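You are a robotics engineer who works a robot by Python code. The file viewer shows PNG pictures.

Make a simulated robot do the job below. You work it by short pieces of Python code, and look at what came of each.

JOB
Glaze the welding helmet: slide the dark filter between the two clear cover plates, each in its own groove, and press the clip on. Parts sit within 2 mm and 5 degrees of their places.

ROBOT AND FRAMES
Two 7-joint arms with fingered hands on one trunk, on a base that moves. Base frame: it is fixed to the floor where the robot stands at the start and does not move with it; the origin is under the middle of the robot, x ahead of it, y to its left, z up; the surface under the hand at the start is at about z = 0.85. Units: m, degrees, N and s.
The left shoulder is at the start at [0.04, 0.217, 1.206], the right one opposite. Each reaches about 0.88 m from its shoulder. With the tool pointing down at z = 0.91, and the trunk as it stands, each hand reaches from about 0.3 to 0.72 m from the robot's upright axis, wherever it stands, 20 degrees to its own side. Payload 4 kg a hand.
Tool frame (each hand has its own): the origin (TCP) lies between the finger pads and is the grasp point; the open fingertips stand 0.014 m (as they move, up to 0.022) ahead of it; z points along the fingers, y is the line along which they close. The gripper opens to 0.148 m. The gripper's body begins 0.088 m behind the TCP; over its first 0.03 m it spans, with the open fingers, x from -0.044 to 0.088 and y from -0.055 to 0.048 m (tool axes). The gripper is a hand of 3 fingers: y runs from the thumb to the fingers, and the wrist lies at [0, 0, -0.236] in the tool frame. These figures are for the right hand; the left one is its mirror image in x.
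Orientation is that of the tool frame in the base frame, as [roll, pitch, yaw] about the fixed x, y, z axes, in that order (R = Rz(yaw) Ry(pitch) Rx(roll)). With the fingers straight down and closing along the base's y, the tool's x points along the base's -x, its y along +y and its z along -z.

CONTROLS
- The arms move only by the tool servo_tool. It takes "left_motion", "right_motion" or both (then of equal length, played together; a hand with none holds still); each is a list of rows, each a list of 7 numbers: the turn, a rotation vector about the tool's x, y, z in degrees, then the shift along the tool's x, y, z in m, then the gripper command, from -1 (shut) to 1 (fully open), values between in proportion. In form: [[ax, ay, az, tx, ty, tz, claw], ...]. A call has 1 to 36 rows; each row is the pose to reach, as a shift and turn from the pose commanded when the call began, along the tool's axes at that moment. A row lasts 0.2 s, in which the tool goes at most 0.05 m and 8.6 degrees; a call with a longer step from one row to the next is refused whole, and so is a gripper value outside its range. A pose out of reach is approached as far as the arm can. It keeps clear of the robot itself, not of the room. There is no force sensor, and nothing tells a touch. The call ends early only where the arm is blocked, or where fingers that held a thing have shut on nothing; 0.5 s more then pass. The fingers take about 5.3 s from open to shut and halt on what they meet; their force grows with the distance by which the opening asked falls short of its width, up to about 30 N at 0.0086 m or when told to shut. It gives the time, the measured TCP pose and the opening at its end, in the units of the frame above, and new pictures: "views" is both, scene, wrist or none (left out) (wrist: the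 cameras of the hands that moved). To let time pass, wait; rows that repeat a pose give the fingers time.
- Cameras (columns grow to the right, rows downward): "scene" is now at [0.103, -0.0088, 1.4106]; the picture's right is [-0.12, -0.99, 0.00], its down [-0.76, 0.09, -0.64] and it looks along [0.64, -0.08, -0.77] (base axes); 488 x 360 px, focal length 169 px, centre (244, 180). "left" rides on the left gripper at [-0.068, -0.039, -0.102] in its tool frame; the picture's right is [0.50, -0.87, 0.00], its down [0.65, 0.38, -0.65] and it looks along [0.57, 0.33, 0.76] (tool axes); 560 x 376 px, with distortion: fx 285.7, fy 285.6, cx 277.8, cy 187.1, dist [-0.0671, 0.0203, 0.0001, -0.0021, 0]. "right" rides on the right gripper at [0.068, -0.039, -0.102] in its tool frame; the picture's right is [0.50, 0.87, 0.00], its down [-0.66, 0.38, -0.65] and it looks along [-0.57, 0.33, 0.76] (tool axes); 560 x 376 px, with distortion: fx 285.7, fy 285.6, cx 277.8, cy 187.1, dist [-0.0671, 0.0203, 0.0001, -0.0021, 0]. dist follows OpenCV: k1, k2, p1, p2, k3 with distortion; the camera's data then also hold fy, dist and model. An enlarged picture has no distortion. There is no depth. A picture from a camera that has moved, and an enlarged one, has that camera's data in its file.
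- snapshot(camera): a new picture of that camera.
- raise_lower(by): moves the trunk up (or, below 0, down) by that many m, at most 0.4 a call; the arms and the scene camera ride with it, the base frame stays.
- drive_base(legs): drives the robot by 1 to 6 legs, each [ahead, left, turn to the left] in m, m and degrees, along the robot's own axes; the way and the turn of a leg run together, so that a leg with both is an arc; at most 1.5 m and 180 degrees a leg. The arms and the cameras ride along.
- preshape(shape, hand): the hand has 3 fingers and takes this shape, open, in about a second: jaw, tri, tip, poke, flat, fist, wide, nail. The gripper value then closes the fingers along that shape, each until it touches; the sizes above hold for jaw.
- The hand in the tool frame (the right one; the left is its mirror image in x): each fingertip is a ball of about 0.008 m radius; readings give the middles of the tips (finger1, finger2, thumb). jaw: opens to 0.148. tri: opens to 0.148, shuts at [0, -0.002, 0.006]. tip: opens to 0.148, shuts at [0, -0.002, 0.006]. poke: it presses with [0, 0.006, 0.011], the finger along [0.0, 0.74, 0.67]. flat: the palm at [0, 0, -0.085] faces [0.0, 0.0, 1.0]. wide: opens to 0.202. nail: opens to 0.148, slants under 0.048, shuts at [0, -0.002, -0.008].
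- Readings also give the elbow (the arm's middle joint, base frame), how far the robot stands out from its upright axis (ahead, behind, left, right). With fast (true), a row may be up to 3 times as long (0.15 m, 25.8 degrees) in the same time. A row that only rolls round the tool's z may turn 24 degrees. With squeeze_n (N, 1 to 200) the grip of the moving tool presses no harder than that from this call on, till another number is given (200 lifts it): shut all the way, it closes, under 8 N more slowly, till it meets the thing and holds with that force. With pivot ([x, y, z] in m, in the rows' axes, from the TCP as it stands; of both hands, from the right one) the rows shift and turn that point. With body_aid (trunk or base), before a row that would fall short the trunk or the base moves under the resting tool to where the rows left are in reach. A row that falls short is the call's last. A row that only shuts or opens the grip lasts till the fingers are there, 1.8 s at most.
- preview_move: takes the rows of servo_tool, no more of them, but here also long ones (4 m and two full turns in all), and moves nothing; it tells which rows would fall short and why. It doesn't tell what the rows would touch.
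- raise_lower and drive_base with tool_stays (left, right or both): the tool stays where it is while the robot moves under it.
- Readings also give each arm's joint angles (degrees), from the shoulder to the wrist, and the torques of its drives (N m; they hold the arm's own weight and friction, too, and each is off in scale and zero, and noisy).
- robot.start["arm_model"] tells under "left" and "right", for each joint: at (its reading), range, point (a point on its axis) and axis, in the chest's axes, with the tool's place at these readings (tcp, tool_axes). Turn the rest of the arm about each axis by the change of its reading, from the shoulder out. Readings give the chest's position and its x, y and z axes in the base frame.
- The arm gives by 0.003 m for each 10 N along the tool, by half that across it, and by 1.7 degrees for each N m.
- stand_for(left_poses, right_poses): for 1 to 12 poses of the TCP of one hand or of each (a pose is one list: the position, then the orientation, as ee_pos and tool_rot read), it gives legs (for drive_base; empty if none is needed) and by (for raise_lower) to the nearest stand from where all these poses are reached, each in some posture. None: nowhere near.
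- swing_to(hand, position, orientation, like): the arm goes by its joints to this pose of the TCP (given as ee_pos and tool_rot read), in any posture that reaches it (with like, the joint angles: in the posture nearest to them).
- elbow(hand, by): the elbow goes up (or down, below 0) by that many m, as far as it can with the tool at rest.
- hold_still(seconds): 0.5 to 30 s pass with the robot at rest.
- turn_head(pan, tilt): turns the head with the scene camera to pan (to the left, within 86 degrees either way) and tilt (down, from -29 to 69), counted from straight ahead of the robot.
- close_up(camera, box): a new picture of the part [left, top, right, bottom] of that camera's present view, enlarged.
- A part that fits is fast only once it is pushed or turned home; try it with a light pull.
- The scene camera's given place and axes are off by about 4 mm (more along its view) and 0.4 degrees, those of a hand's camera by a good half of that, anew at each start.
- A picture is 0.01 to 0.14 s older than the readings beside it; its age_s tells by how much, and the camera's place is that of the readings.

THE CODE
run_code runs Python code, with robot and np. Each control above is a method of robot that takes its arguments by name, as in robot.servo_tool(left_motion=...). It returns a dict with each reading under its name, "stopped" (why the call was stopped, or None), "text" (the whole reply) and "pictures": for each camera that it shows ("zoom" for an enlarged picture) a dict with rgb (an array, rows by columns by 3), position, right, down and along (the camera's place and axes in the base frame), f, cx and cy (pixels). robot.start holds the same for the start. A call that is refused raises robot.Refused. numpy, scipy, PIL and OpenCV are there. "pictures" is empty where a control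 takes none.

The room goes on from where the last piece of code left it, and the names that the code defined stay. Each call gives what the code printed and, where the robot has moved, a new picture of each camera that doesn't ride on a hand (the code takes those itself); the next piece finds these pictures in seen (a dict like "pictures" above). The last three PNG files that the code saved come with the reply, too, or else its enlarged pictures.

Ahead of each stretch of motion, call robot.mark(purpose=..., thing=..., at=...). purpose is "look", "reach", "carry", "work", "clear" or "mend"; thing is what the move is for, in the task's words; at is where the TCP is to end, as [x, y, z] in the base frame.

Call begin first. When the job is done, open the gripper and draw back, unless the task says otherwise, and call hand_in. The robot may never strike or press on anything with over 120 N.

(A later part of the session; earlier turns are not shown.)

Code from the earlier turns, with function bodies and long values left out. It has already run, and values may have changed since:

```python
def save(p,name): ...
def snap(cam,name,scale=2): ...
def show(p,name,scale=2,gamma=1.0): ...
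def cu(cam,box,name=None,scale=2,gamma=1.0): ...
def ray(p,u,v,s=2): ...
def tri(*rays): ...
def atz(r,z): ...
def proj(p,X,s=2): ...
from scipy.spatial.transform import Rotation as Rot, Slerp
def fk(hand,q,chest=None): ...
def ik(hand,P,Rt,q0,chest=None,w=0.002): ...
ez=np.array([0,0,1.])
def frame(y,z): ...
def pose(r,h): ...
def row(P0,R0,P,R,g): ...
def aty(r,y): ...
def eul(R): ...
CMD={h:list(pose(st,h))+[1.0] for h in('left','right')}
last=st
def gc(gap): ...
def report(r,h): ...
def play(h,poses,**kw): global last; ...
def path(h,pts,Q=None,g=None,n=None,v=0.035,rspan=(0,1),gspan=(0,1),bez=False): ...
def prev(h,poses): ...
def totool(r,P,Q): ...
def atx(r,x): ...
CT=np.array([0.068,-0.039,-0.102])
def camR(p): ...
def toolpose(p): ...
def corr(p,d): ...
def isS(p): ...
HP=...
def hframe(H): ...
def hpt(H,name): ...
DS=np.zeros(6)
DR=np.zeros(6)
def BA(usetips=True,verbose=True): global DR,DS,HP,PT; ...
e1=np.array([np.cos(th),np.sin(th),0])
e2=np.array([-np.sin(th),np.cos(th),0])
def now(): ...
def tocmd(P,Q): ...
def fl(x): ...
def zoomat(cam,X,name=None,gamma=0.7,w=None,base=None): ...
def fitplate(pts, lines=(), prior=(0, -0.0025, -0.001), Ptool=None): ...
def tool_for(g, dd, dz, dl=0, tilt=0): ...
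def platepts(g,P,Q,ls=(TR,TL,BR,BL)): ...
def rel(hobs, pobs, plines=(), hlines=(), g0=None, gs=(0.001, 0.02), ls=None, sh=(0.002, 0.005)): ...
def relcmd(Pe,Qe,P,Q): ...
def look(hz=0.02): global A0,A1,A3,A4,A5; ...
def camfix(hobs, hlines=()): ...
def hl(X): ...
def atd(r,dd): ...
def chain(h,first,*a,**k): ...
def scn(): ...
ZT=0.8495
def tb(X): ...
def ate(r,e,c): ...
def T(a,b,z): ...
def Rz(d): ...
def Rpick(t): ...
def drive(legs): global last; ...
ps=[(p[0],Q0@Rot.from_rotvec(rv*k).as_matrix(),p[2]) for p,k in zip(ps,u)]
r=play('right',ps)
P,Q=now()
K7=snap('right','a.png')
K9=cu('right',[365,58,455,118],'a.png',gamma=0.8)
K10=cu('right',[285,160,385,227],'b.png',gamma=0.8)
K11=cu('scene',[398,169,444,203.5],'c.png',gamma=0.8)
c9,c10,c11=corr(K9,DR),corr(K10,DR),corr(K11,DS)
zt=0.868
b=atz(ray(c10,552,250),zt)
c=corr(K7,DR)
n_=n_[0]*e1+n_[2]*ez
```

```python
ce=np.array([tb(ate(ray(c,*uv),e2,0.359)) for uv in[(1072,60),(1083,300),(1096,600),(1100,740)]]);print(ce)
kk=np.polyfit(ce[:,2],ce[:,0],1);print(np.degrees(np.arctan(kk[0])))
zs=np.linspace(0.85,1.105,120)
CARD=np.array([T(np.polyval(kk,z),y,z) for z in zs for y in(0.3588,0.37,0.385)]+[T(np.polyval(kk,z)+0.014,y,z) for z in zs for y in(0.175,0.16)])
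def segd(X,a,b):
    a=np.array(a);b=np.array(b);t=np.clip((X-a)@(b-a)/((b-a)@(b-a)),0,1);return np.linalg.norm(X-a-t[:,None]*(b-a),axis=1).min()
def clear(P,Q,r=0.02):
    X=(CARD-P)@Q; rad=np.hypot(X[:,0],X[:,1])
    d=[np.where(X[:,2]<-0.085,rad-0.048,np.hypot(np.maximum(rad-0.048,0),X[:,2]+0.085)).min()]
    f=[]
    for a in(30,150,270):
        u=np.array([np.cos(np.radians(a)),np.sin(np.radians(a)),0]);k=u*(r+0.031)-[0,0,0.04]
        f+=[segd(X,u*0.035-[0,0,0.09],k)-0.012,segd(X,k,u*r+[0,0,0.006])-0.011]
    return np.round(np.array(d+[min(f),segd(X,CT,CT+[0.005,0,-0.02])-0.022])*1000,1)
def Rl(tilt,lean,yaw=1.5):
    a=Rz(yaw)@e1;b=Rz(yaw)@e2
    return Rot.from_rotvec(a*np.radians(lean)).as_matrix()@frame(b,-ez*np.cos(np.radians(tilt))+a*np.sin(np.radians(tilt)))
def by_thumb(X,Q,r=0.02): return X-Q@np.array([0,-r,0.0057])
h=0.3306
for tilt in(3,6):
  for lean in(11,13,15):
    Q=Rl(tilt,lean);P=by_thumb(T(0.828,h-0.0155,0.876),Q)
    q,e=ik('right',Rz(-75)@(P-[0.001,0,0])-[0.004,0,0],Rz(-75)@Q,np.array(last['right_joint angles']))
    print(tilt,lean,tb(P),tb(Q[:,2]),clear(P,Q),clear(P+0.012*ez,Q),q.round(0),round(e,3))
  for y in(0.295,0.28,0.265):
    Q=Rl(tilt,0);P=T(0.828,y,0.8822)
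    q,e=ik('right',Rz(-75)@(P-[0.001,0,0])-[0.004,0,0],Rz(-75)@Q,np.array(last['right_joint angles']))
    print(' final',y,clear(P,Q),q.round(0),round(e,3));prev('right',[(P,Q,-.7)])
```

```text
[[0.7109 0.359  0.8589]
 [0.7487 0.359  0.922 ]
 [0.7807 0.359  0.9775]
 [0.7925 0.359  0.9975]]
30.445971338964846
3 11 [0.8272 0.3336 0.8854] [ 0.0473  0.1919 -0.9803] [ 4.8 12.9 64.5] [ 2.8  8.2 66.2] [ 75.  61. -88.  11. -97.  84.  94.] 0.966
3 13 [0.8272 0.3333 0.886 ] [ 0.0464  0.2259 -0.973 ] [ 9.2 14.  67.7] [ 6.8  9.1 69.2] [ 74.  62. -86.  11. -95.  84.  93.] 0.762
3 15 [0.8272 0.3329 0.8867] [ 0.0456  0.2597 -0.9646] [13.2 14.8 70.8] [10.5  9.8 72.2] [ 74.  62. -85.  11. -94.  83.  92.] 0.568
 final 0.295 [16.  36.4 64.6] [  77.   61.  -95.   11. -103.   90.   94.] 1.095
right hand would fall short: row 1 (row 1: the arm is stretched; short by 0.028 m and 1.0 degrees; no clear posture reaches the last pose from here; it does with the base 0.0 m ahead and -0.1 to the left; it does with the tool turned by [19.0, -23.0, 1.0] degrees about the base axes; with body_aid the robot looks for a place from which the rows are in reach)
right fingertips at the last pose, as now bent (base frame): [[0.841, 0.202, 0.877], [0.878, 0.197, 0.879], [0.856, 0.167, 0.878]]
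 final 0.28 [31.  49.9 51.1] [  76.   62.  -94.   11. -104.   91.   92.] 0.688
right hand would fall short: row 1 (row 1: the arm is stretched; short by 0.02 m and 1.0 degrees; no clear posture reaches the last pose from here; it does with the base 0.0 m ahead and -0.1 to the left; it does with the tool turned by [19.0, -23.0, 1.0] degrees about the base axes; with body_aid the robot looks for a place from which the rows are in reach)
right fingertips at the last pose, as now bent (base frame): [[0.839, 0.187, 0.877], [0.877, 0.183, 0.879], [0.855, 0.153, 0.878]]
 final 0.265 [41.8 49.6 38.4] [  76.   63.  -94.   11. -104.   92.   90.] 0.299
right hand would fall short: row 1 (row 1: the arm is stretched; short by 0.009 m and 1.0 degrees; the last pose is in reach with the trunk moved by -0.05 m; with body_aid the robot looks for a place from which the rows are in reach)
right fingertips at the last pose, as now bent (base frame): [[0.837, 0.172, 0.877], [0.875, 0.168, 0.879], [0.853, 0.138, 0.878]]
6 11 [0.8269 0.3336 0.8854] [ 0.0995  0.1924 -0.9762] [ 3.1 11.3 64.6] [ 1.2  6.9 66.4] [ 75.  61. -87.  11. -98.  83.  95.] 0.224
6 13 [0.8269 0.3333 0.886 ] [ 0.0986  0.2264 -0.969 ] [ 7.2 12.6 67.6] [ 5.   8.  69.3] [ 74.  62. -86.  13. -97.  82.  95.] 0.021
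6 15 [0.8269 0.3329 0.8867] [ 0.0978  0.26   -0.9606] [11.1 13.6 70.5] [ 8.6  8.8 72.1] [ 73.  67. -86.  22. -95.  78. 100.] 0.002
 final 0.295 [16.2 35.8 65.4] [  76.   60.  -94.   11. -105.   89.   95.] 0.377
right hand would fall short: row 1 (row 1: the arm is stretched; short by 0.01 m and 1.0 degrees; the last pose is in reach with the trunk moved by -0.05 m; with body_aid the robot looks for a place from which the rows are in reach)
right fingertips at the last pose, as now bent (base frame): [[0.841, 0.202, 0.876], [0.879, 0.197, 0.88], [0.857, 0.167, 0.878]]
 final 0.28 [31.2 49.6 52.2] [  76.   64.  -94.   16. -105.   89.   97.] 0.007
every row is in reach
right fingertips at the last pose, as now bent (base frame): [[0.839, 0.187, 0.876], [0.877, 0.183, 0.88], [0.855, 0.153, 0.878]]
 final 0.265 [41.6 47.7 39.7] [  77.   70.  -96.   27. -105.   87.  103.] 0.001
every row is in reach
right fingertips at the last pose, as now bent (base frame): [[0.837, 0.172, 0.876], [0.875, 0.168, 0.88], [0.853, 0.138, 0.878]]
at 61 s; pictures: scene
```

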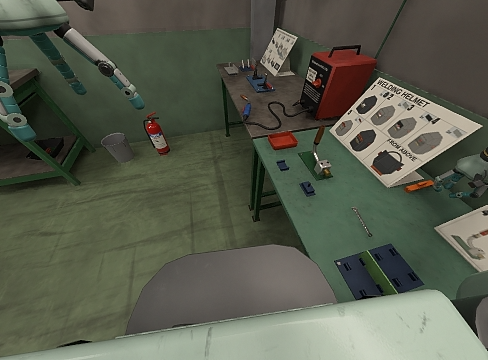

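```python
robot.mark(purpose='reach',thing='clip',at=fl(T(0.827,0.333,0.886)))
r=robot.drive_base(legs=[[0.085,0,0]],tool_stays='right');last=r;report(r,'right');print(r['text'][-300:])
P,Q=now();print(tb(P),eul(Q),tb(np.array(r['right_elbow'])))
K9=cu('right',[365,58,455,118],'a.png',gamma=0.8)
K10=cu('right',[285,160,385,227],'b.png',gamma=0.8)
K7=snap('right','c.png')
```

```text
t 63.9 stopped None
 pos [0.8405 0.1611 0.9273] rot [-180.0, 3.3, 171.8] gap 0.0286 | err mm [-0.6  1.8  2.3] deg [-0.11 -0.29  0.1 ]
 tips [[0.0192, 0.0109, 0.0054], [-0.0195, 0.0104, 0.0064], [0.0008, -0.0222, 0.0062]]
 q [88.4, 90.9, -97.5, 59.0, -116.7, 95.7, 112.4] tau [5.71, 1.98, 5.68, -0.32, -0.1, 0.07, -0.03]
 chest [0.0258, 0.0874, 1.205] base [0.0245, 0.0814, 74.9]
07, 1.2008]
trunk travel left (down, up): [-0.376, 0.13]
robot x, y, heading: [0.0245, 0.0814, 74.9]
stands out: [0.495, 0.276, 0.498, 0.824]
chest position: [0.0258, 0.0874, 1.205]
chest axes: [[0.2606, 0.9655, -0.0032], [-0.9655, 0.2606, 0.0017], [0.0025, 0.0026, 1.0]]
head pan, tilt: [-6.7, 49.8]
[0.8129 0.2624 0.9276] [179.8911   3.3444 171.7842] [0.6004 0.0677 1.2008]
at 64 s; pictures: scene, a.png, b.png, c.png
```

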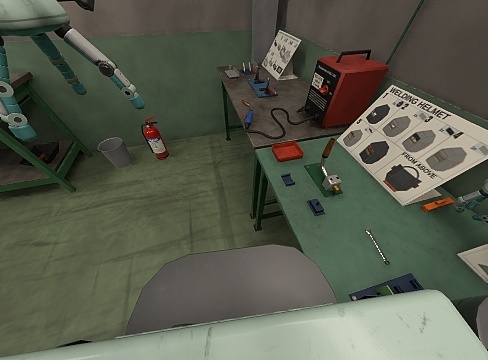

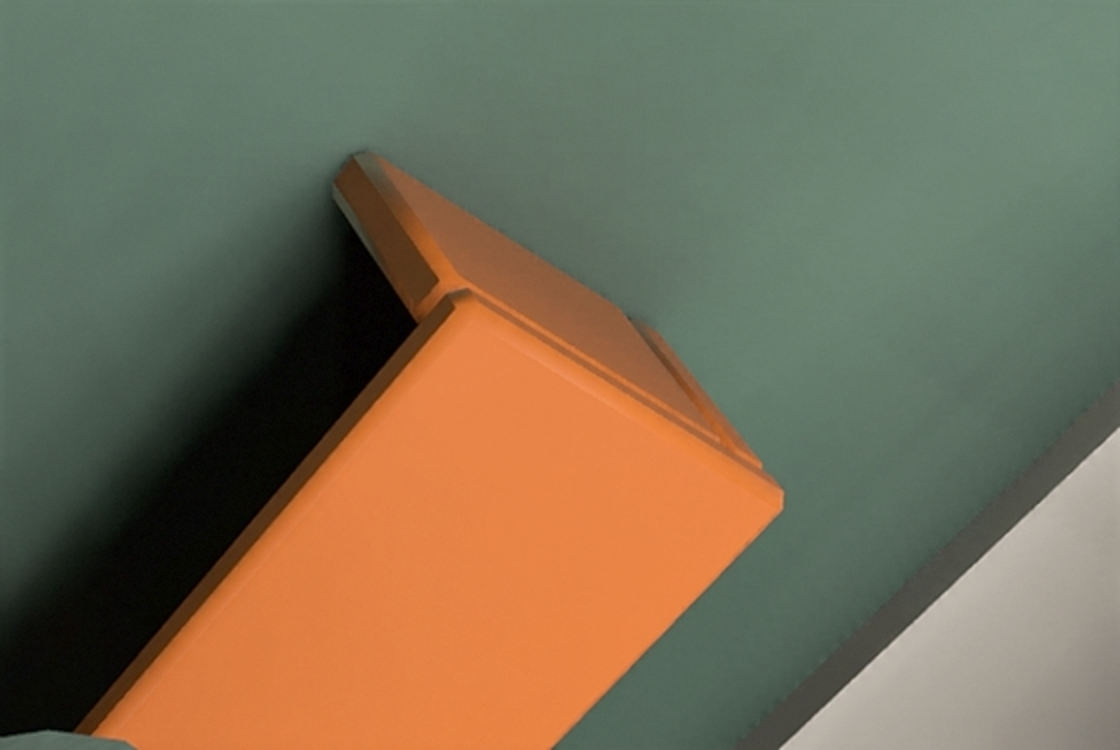

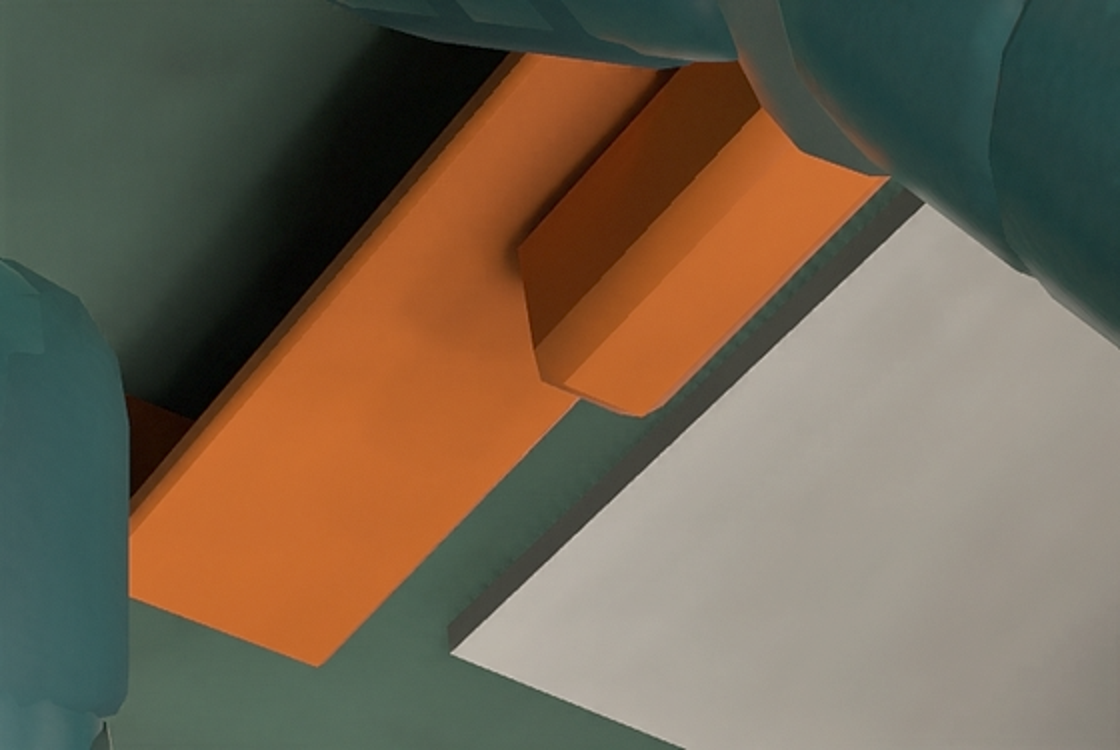

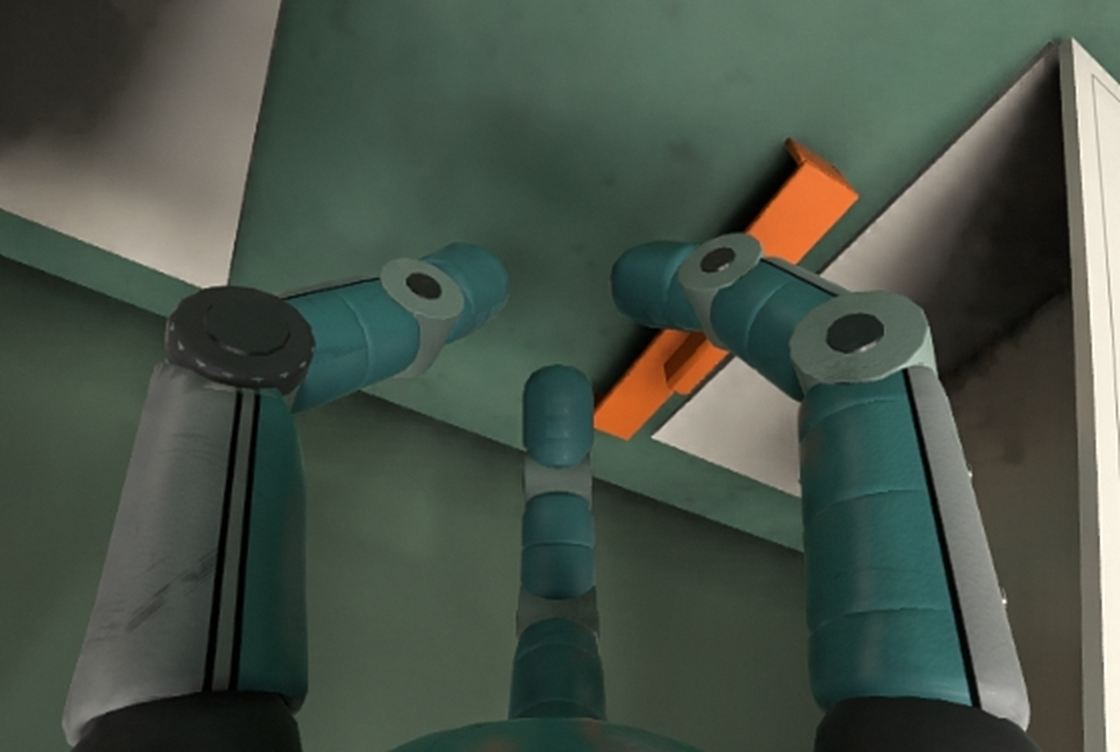

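```python
c9,c10=corr(K9,DR),corr(K10,DR)
pts=[tb(atz(ray(*a),0.868)) for a in[(c9,463,294),(c9,786,494),(c10,319,667),(c10,520,245)]];print(pts,tb(atz(ray(c10,452,654),0.8515)))
dv=(pts[1]+pts[2])/2-np.array([0.828,0.3374,0.868]);print(dv)
CARD=CARD+T(*dv);h=0.3306+dv[1];hx=0.828+dv[0]
Pn,Qn=toolpose(K9);CMD['right']=[Pn,Qn,CMD['right'][2]]
Qh=Rl(2,13.5);Ph=by_thumb(T(hx,h-0.0155,0.876),Qh)
ps=path('right',[Ph+T(0,-0.02,0.024),Ph+0.009*ez],Qh,gc(0.024),n=9,bez=True,rspan=(0,0.85))
for p in ps: print(tb(p[0]),clear(p[0],p[1]))
prev('right',ps+[(Ph,Qh,-.7),(T(hx,0.293,0.8822),Rl(1.5,0),-.7)])
```

```text
[array([0.7652, 0.3131, 0.868 ]), array([0.7647, 0.334 , 0.868 ]), array([0.8906, 0.3373, 0.868 ]), array([0.8477, 0.3244, 0.868 ])] [0.8993 0.3577 0.8515]
[-0.0004 -0.0017  0.    ]
[0.8135 0.2648 0.9268] [42.8 32.6 66.8]
[0.8155 0.2718 0.9242] [41.  39.7 66.2]
[0.8183 0.2821 0.9203] [34.9 40.4 65.9]
[0.8208 0.2925 0.916 ] [29.2 32.3 66.4]
[0.8232 0.3029 0.9114] [24.  24.9 67.7]
[0.8251 0.3131 0.9064] [19.6 18.5 69.6]
[0.8265 0.323  0.9009] [15.4 13.8 72.8]
[0.8269 0.3294 0.8967] [10.6 11.4 71.7]
[0.827  0.3315 0.8952] [ 9.  10.9 69.5]
every row is in reach
right fingertips at the last pose, as now bent (base frame): [[0.842, 0.201, 0.875], [0.88, 0.197, 0.876], [0.858, 0.167, 0.876]]
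at 64 s; pictures: scene
```

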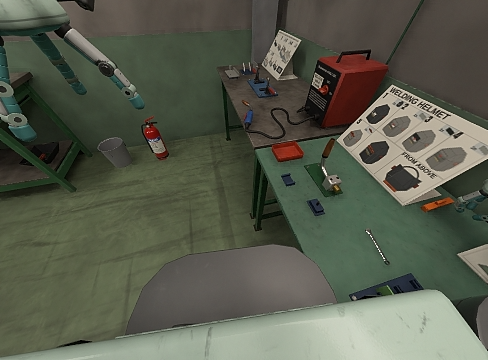

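```python
robot.mark(purpose='reach',thing='clip',at=fl(Ph))
r=play('right',ps)
P,Q=now();print(tb(P),eul(Q))
K9=zoomat('right',T(0.767,0.3235,0.865),'a.png',gamma=0.8,w=100)
K10=cu('right',[200,120,360,255],'b.png',gamma=0.8)
K7=snap('right','c.png')
```

```text
t 66.0 stopped None
 pos [0.8628 0.2269 0.8935] rot [166.5, 1.9, 174.0] gap 0.023 | err mm [ 1.2  0.2 -1.7] deg [-0.    0.05  0.07]
 tips [[0.0184, 0.0098, 0.0067], [-0.0185, 0.0097, 0.0067], [0.0001, -0.0199, 0.0066]]
 q [79.7, 83.4, -98.8, 44.8, -89.1, 77.5, 105.5] tau [6.56, 5.13, 4.57, -1.03, 0.17, -0.14, 0.03]
 chest [0.0259, 0.0876, 1.205] base [0.0245, 0.0813, 74.9]
[0.8263 0.3327 0.8947] [166.5088   2.0133 173.8698]
at 66 s; pictures: scene, a.png, b.png, c.png
```

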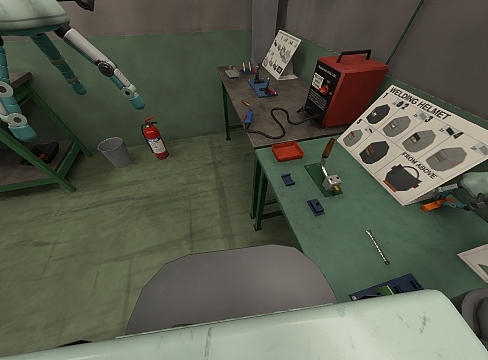

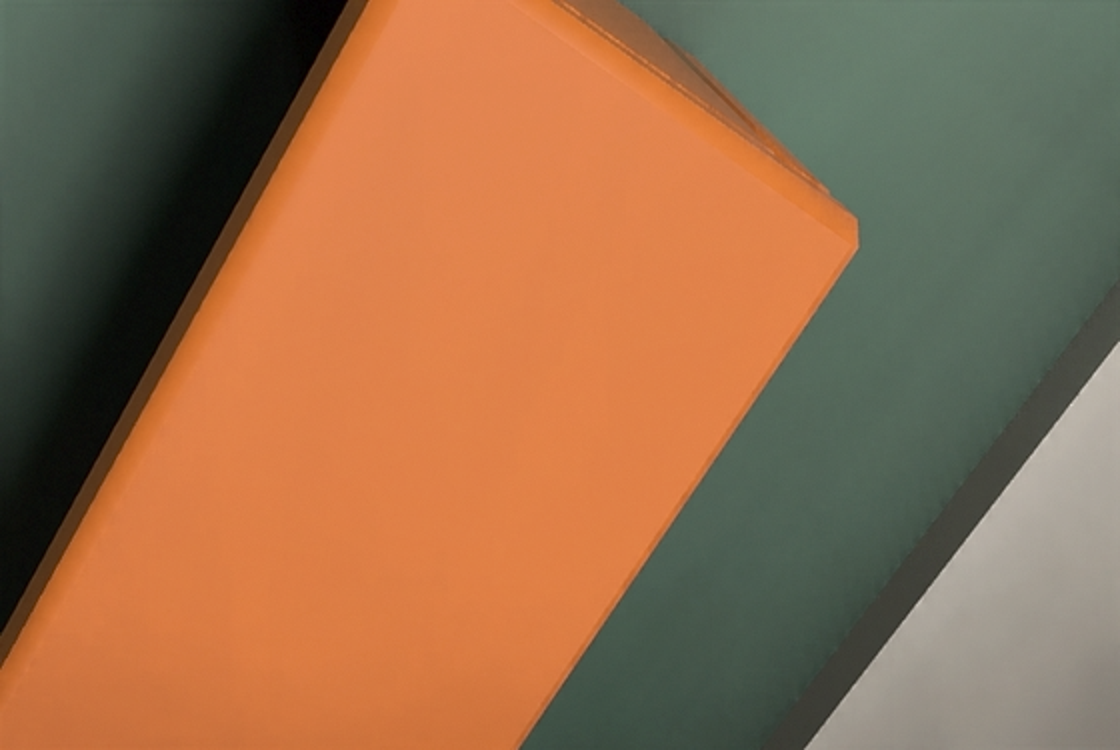

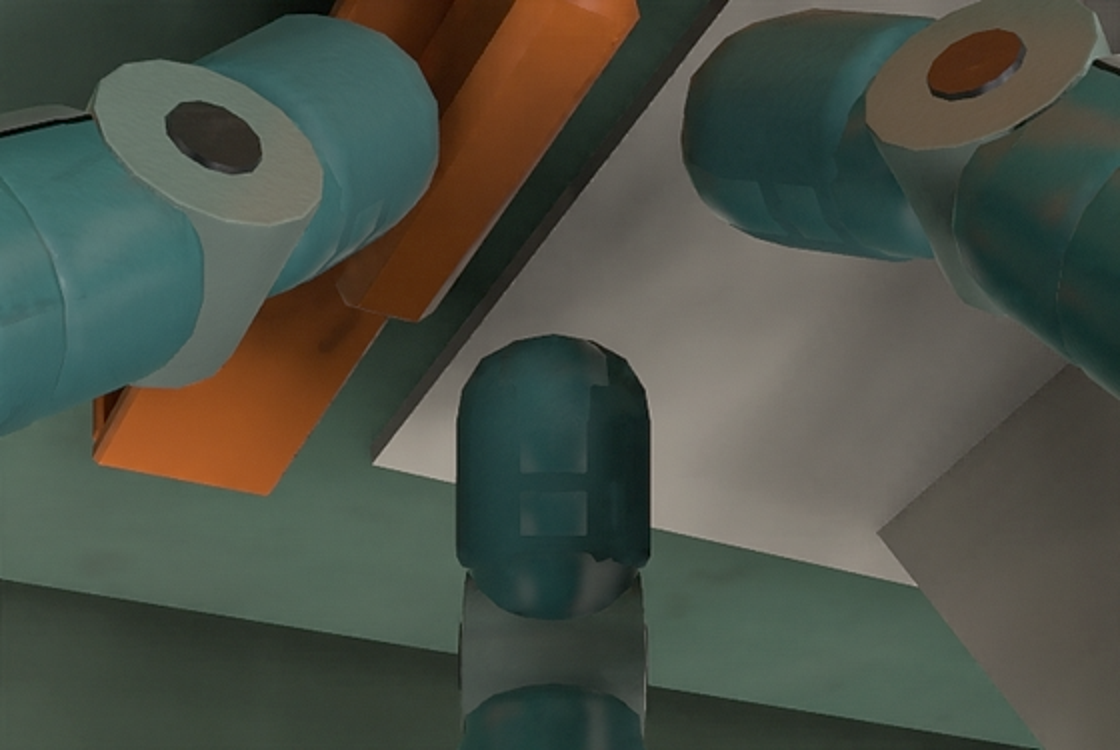

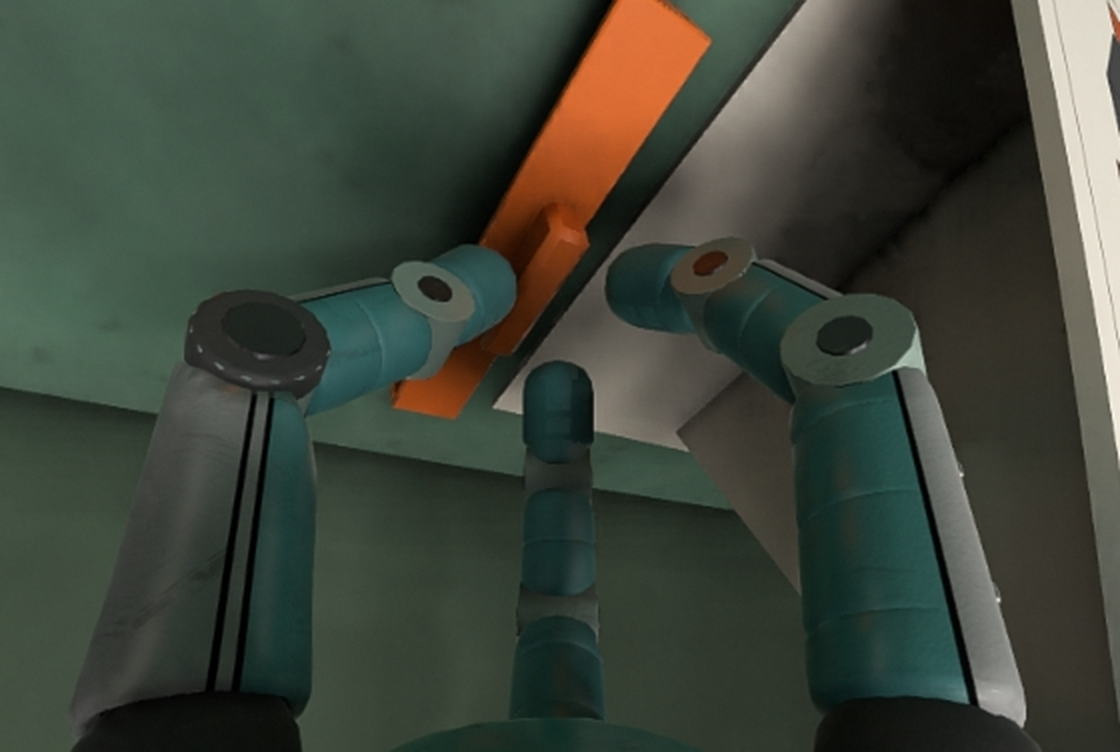

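```python
K12=cu('right',[235,85,325,145],'a.png',gamma=0.8)
c9,c10=corr(K9,DR),corr(K10,DR)
for zt in(0.868,0.869):
    p=[tb(atz(ray(*a),zt)) for a in[(c9,860,228),(c10,270,496),(c10,96,464),(c9,372,0)]];print(p,np.linalg.norm(p[0]-p[1]),np.linalg.norm(p[2]-p[1]))
    print(' handle',[tb(atz(ray(*a),zt+0.012)) for a in[(c10,356,309),(c10,419,321),(corr(K7,DR),558,238),(corr(K7,DR),579,249)]])
Pn,Qn=toolpose(K9)
print([tb(Pn+Qn@np.array(t)) for t in last['right_fingertips']])
K11=zoomat('scene',T(0.828,0.33,0.885),'b.png',w=70)
```

```text
[array([0.7646, 0.3353, 0.868 ]), array([0.8906, 0.3391, 0.868 ]), array([0.8913, 0.3186, 0.868 ]), array([0.7679, 0.3147, 0.868 ])] 0.1260865439563418 0.020557555357933452
 handle [array([0.8483, 0.3275, 0.88  ]), array([0.8476, 0.3338, 0.88  ]), array([0.8112, 0.326 , 0.88  ]), array([0.8117, 0.3319, 0.88  ])]
[array([0.7645, 0.3347, 0.869 ]), array([0.8894, 0.3385, 0.869 ]), array([0.8901, 0.3181, 0.869 ]), array([0.7679, 0.3143, 0.869 ])] 0.12497349348911614 0.020376080032508685
 handle [array([0.8474, 0.3269, 0.881 ]), array([0.8467, 0.3331, 0.881 ]), array([0.8107, 0.3254, 0.881 ]), array([0.8111, 0.3313, 0.881 ])]
[array([0.8079, 0.3434, 0.8898]), array([0.8448, 0.344 , 0.8911]), array([0.8269, 0.3149, 0.8836])]
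at 66 s; pictures: a.png, b.png
```

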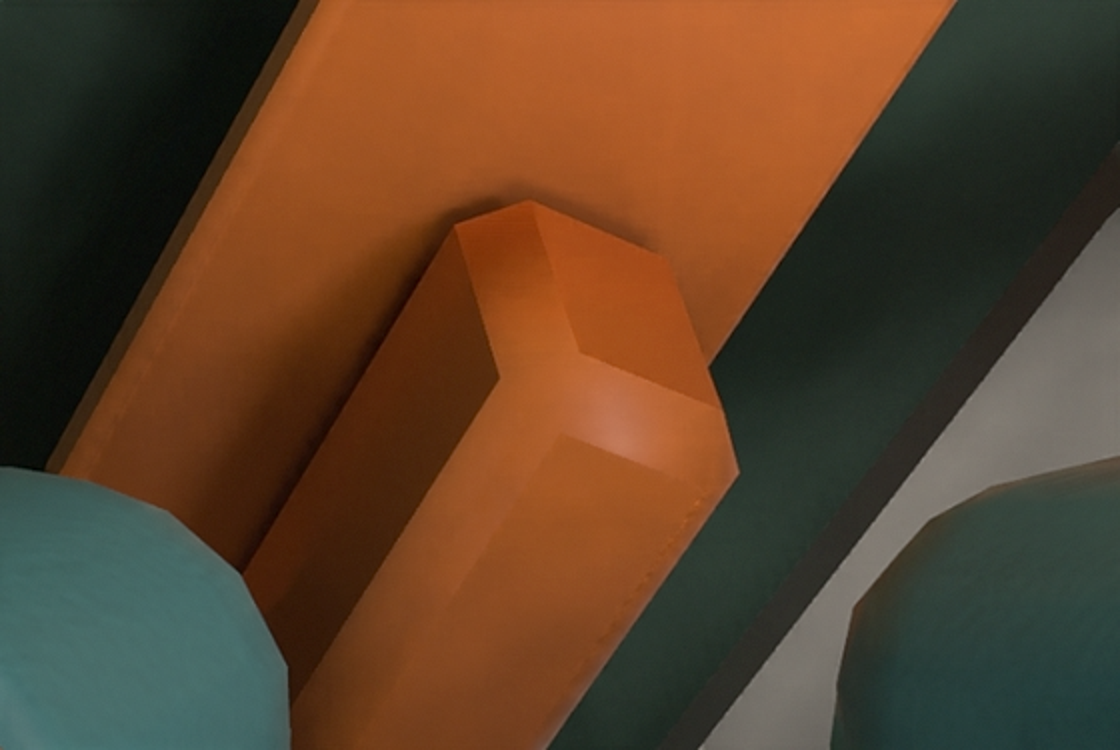

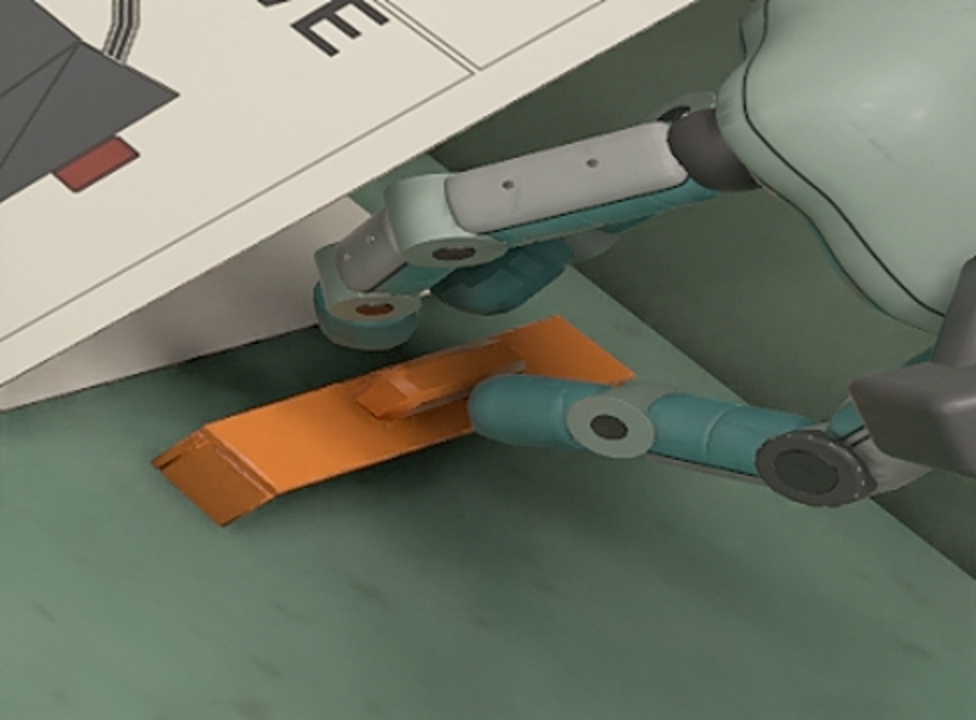

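```python
c12=corr(K12,DR)
b=atz(ray(c12,455,227),0.871);print(tb(b),tb(ate(ray(c12,498,378),e2,b@e2)),tb(ate(ray(c12,565,435),e2,b@e2+0.002)))
P0,Q0,g0=CMD['right'];off=P0-Pn
P1=P0+T(0.0012,-0.0012,-0.0066)
first=path('right',[P1],n=2)
P2=T(0.8277,0.292,0.8838)+off;Q2=Rl(1,0)
ps=chain('right',first,[P2],Q2,gc(0.021),n=9,gspan=(0,0.3),rspan=(0.05,1))
for p in ps: print(tb(p[0]),clear(p[0],p[1]),tb(p[0]-off+p[1]@np.array([0,-0.0195,0.0062])))
robot.mark(purpose='work',thing='clip, drawn out from beside the card',at=fl(P2))
r=play('right',ps)
P,Q=now();print(tb(P),eul(Q))
K9=zoomat('right',T(0.767,0.288,0.865),'a.png',gamma=0.8,w=100)
K10=cu('right',[170,120,370,255],'b.png',gamma=0.8)
K7=snap('right','c.png')
```

```text
[0.8099 0.3231 0.871 ] [0.81   0.3231 0.8802] [0.8097 0.3251 0.8828]
[0.8276 0.3309 0.8919] [10.5 13.  69.6] [0.8276 0.3146 0.8808]
[0.8282 0.3303 0.8886] [11.9 15.2 69.7] [0.8282 0.314  0.8775]
[0.8282 0.329  0.8885] [13.2 16.  71. ] [0.8282 0.3127 0.8773]
[0.8282 0.3251 0.888 ] [14.6 18.  73.1] [0.8282 0.3085 0.8773]
[0.8282 0.3193 0.8874] [15.9 21.  71.6] [0.8282 0.3024 0.8773]
[0.8282 0.3135 0.8868] [17.  24.4 69.4] [0.8282 0.2962 0.8773]
[0.8283 0.3076 0.8862] [17.8 28.  67.4] [0.8283 0.2901 0.8774]
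[0.8283 0.3018 0.8855] [18.4 31.7 65.4] [0.8283 0.2839 0.8775]
[0.8283 0.296  0.8849] [18.5 35.5 63.6] [0.8283 0.2779 0.8775]
[0.8283 0.2921 0.8845] [18.4 38.  62.3] [0.8283 0.2739 0.8776]
[0.8283 0.2908 0.8844] [18.3 38.9 61.9] [0.8283 0.2725 0.8776]
t 68.8 stopped None
 pos [0.8602 0.1872 0.8847] rot [-179.9, 0.9, 174.2] gap 0.0212 | err mm [2.3 1.  0.3] deg [-0.09  0.11 -0.2 ]
 tips [[0.0151, 0.0089, 0.0064], [-0.0159, 0.0093, 0.0063], [-0.0002, -0.0182, 0.006]]
 q [81.2, 79.2, -103.0, 37.8, -100.3, 89.1, 101.4] tau [7.11, 4.46, 3.63, -1.08, -0.05, -0.05, -0.01]
 chest [0.0256, 0.0876, 1.205] base [0.0245, 0.0813, 74.9]
[0.829  0.2923 0.8848] [-179.9453    0.8359  174.2323]
at 69 s; pictures: scene, a.png, b.png, c.png
```

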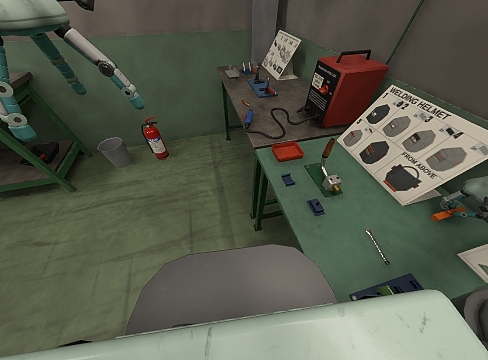

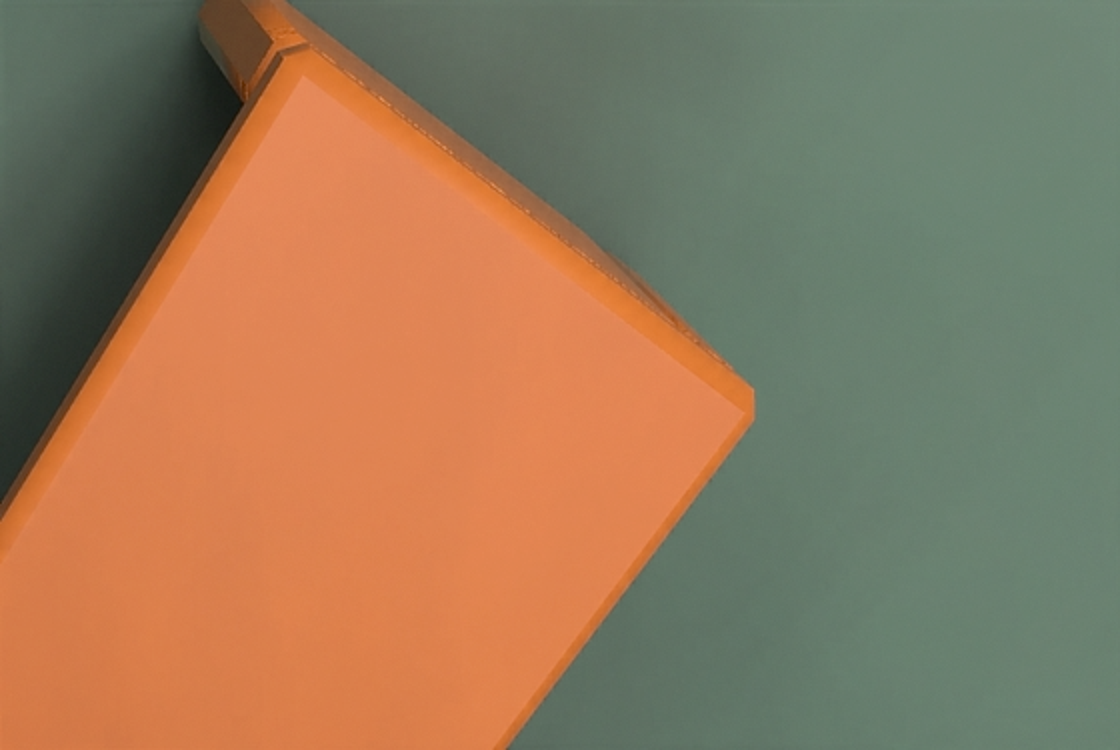

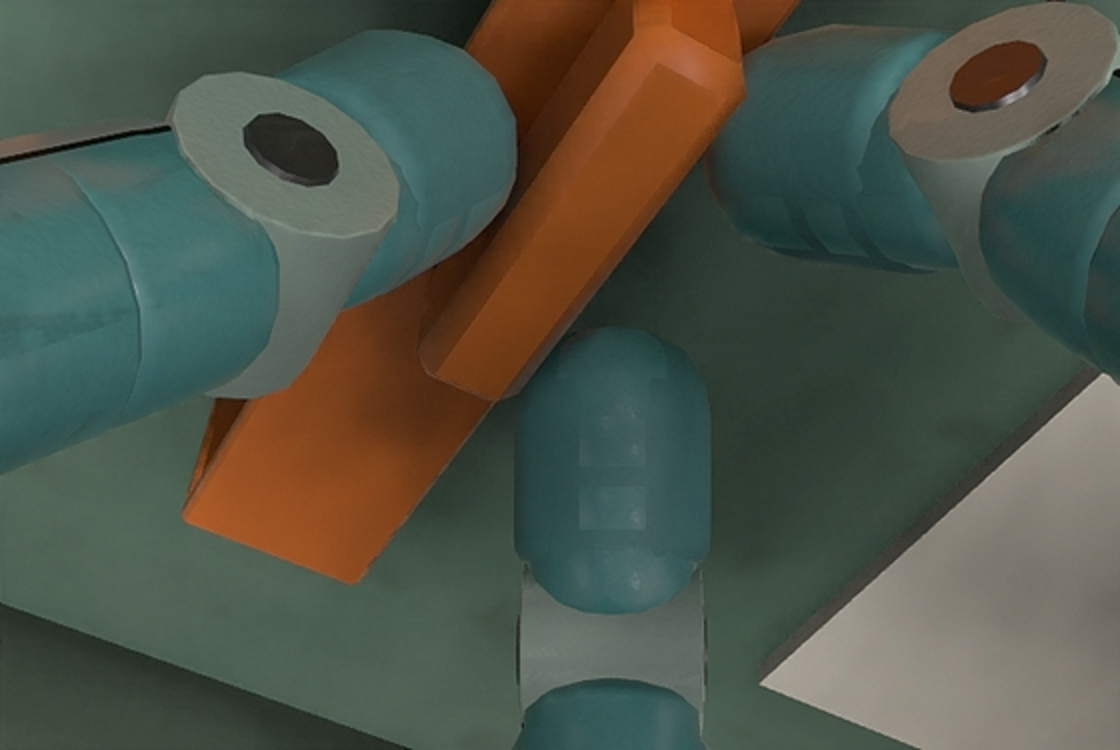

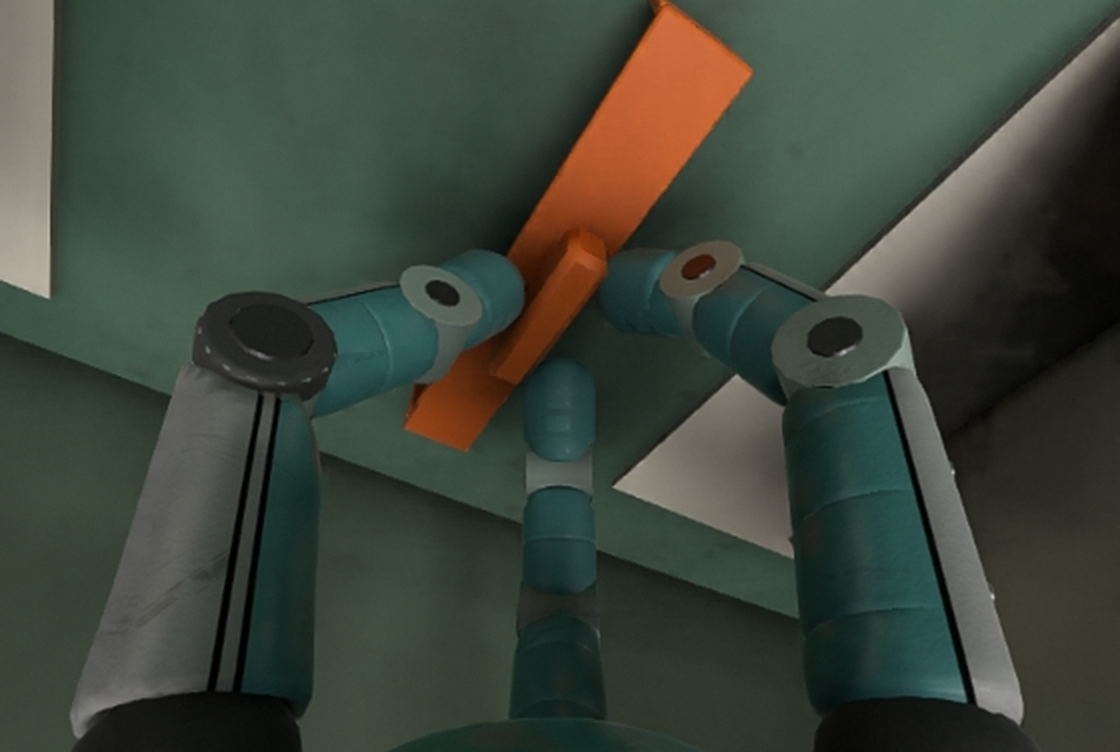

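```python
CL,CW=0.0621,0.0098
cRr,cRf,cLr,cLf=[np.array(v) for v in([CL,-CW,0],[CL,CW,0],[-CL,-CW,0],[-CL,CW,0])]
g4=fitplate([(K9,cRr,(303,75)),(K9,cRf,(745,414)),(K10,cLr,(189,519)),(K10,cLf,(357,584))],prior=(0,-0.005,0.015))
P0,Q0,g0=CMD['right']
robot.mark(purpose='reach',thing='clip',at=fl(P0))
r=play('right',[(P0,Q0,-1)],squeeze_n=15)
K7=snap('right','c.png')
robot.mark(purpose='carry',thing='clip',at=[0.42,-0.224,1.047])
r=play('right',path('right',[P0+T(-0.002,-0.003,0.014)],n=3))
K9=cu('right',[305,0,405,67],'a.png',gamma=0.8)
K10=cu('right',[170,120,370,255],'b.png',gamma=0.8)
```

```text
plate in tool mm [ 0.31 -5.83 15.42] deg [-0.44  1.26  0.66] res [ 0.1 -0.1 -0.1  0.   0.6  0.3 -0.6 -0.2  0.2 -0.4  0.2 -0.3  0.7  0.4]
t 70.9 stopped None
 pos [0.8602 0.1867 0.8843] rot [-179.8, 0.9, 174.2] gap 0.0134 | err mm [ 2.3  0.5 -0.1] deg [-0.19  0.12 -0.2 ]
 tips [[0.0039, 0.0057, 0.0041], [-0.0062, 0.0053, 0.0024], [0.0011, -0.0157, 0.0051]]
 q [81.2, 79.1, -103.1, 37.8, -100.3, 89.1, 101.4] tau [8.04, 4.76, 3.95, -0.64, 0.07, 0.02, 0.03]
 chest [0.0257, 0.0874, 1.205] base [0.0245, 0.0813, 74.9]
t 72.0 stopped None
 pos [0.8579 0.1835 0.8977] rot [-179.9, 1.0, 174.2] gap 0.0128 | err mm [ 2.3  0.  -0.7] deg [-0.1   0.01 -0.2 ]
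 tips [[0.0039, 0.0057, 0.0041], [-0.0062, 0.0053, 0.0024], [0.0011, -0.0157, 0.0051]]
 q [84.5, 81.2, -102.9, 41.5, -104.3, 91.2, 102.7] tau [7.93, 2.64, 4.31, -0.88, -0.12, 0.1, -0.01]
 chest [0.0258, 0.0873, 1.205] base [0.0245, 0.0813, 74.9]
at 72 s; pictures: scene, c.png, a.png, b.png
```

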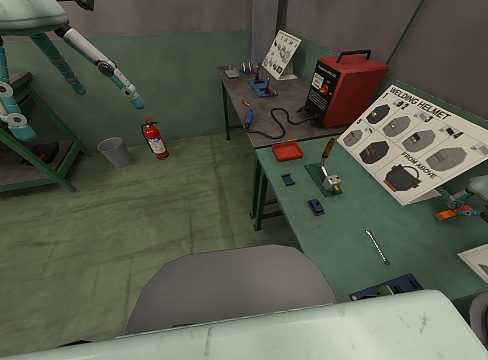

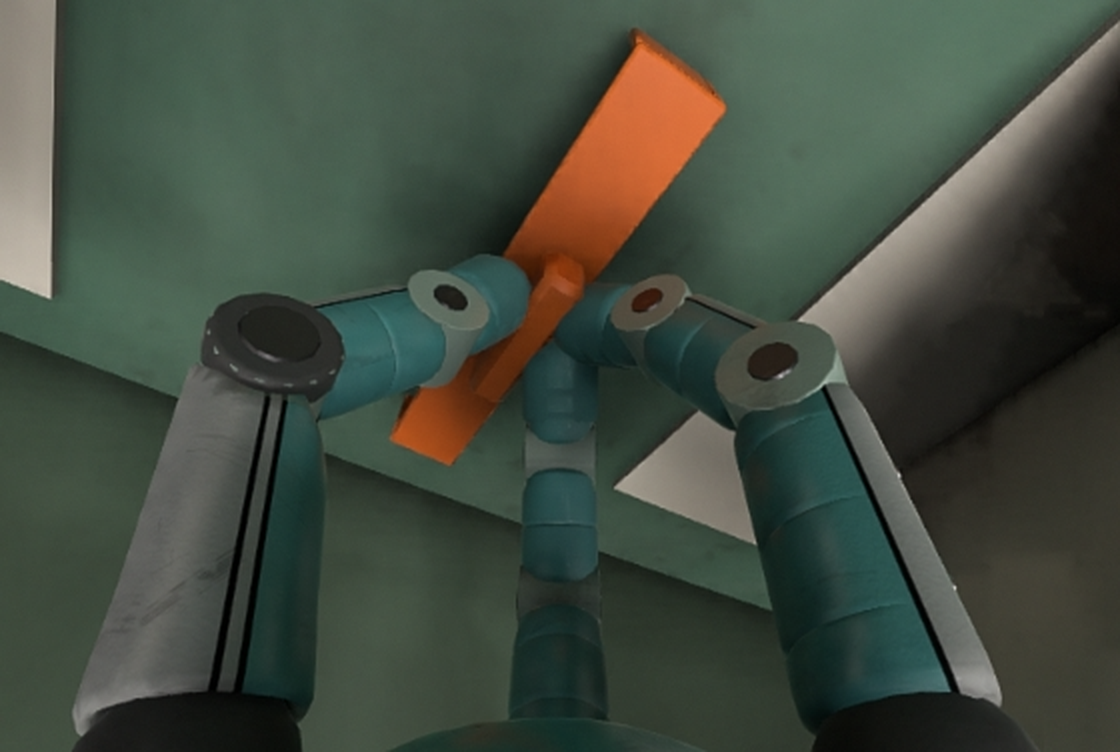

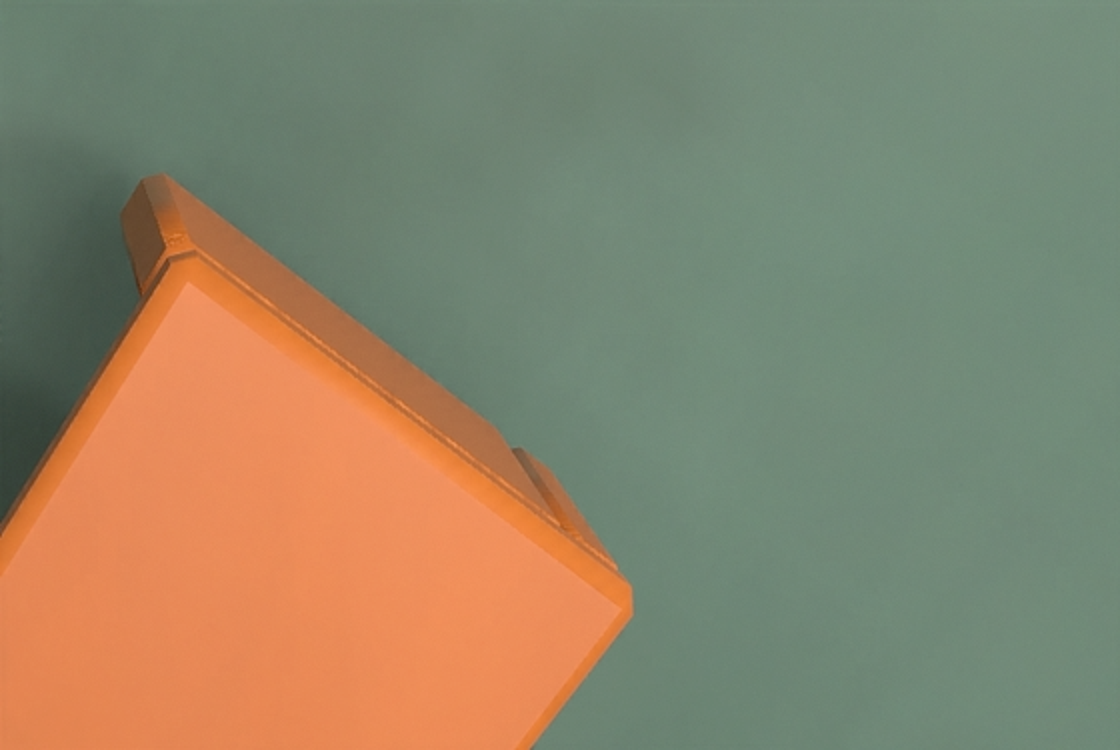

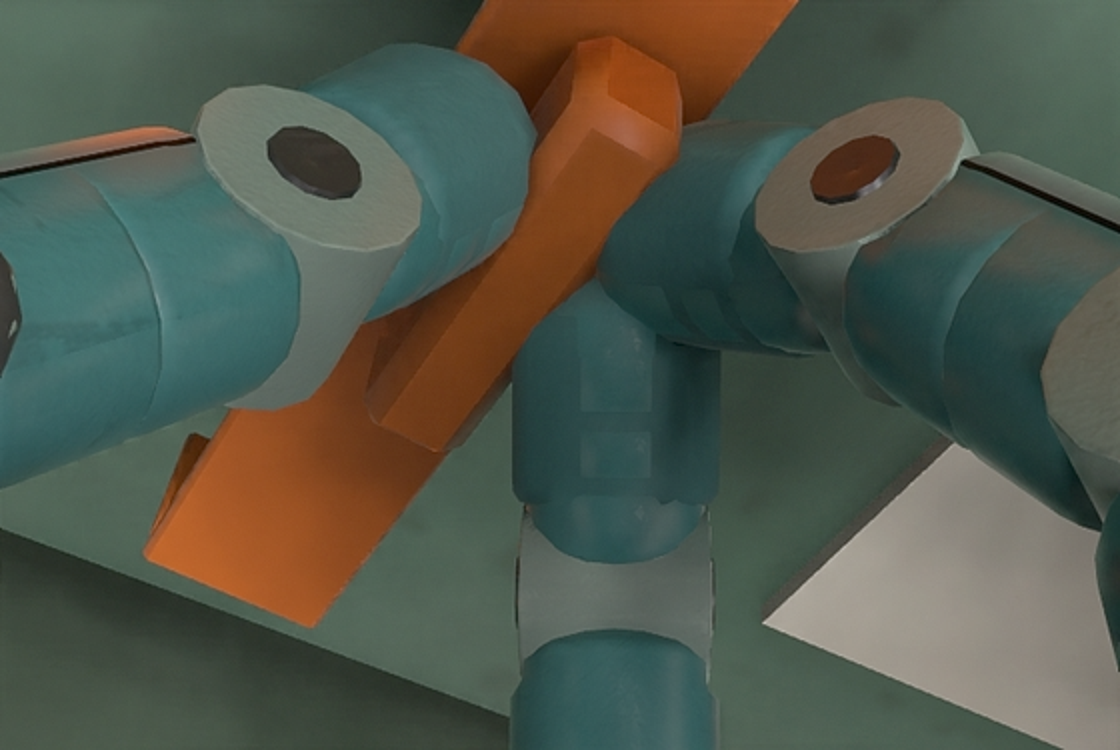

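```python
cBr=np.array([0.063,-0.0098,0.0172]);cBf=np.array([0.063,0.0100,0.0174])
g4=fitplate([(K9,cRr,(188,282)),(K9,cRf,(621,607)),(K10,cLr,(150,558)),(K10,cLf,(314,628)),(K9,cBr,(162,174)),(K9,cBf,(523,448))],prior=(-0.006,-0.006,0.015))
def clip_tool(g,dd,dz,dl=0,H=None):
    o,M=hframe(H or HP);Rp=frame(-M[:,0],-ez);Q=Rp@Rot.from_rotvec(g[3:]).as_matrix().T
    return o+M@np.array([dd,dl,dz])-Q@g[:3],Q
Pt,Qt=clip_tool(g4,-0.002,0.04);print(Pt,eul(Qt))
b=np.array([0.0245,0.0813,0])
Pr=b+Rz(75)@np.array([0.375,-0.28,1.11]);Qr=Rz(75)@Qt;print(tb(Pr))
ps=path('right',[T(0.80,0.275,0.97),T(0.72,0.27,1.07),Pr],Qr,n=29,bez=True)
Q0=CMD['right'][1];rv=Rot.from_matrix(Q0.T@Qr).as_rotvec();print(np.degrees(rv))
w=np.r_[0.4,0.75,np.ones(18),0.75,0.4];u=np.r_[np.zeros(7),np.cumsum(w)/w.sum()]
ps=[(p[0],Q0@Rot.from_rotvec(rv*k).as_matrix(),p[2]) for p,k in zip(ps,u)]
for p in ps[:16]: print(tb(p[0]),clear(p[0],p[1]),round(segd((CARD-p[0])@p[1],[-0.07,-0.006,0.025],[0.057,-0.006,0.025])*1000-15))
prev('right',ps)
```

```text
plate in tool mm [-7.05 -6.56 15.78] deg [ 0.59 -0.03  1.52] res [ 1.8  0.6 -2.1 -2.5 -0.2  2.7  0.2 -3.1 -3.4 -1.8  4.   4.1 -0.5 -0.3  0.4  0.3 -0.   0.9]
[ 0.419  -0.2307  1.0757] [179.4071  -0.0248 -95.6102]
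[0.3431 0.4167 1.11  ]
[  -1.5166    1.0481 -164.9853]
[0.8257 0.2875 0.9   ] [21.6 37.1 63.7] 73
[0.8237 0.2867 0.905 ] [22.5 36.5 65.2] 72
[0.8202 0.2854 0.9133] [23.8 36.  68.4] 70
[0.8145 0.2839 0.9246] [25.3 37.  74.2] 68
[0.806  0.2826 0.9385] [26.6 41.1 83.8] 67
[0.7941 0.2819 0.9544] [30.6 44.  98. ] 67
[0.7779 0.2825 0.9717] [ 40.3  38.5 117.6] 66
[0.7581 0.2847 0.9887] [ 55.7  32.5 137.9] 62
[0.7368 0.2882 1.0037] [ 74.3  40.7 156.6] 50
[0.7145 0.2928 1.017 ] [ 94.7  61.8 173.5] 32
[0.6915 0.2982 1.0286] [116.2  88.2 190.3] 32
[0.6681 0.3044 1.039 ] [138.4 111.8 206.9] 51
[0.6444 0.311  1.0482] [161.  136.7 223.1] 78
[0.6204 0.3181 1.0565] [183.9 158.5 239.2] 109
[0.5963 0.3256 1.0639] [207.  178.3 255.4] 140
[0.572  0.3335 1.0706] [230.2 199.2 266.6] 172
every row is in reach
right fingertips at the last pose, as now bent (base frame): [[0.396, 0.365, 1.106], [0.386, 0.369, 1.107], [0.4, 0.386, 1.104]]
at 72 s; pictures: scene
```

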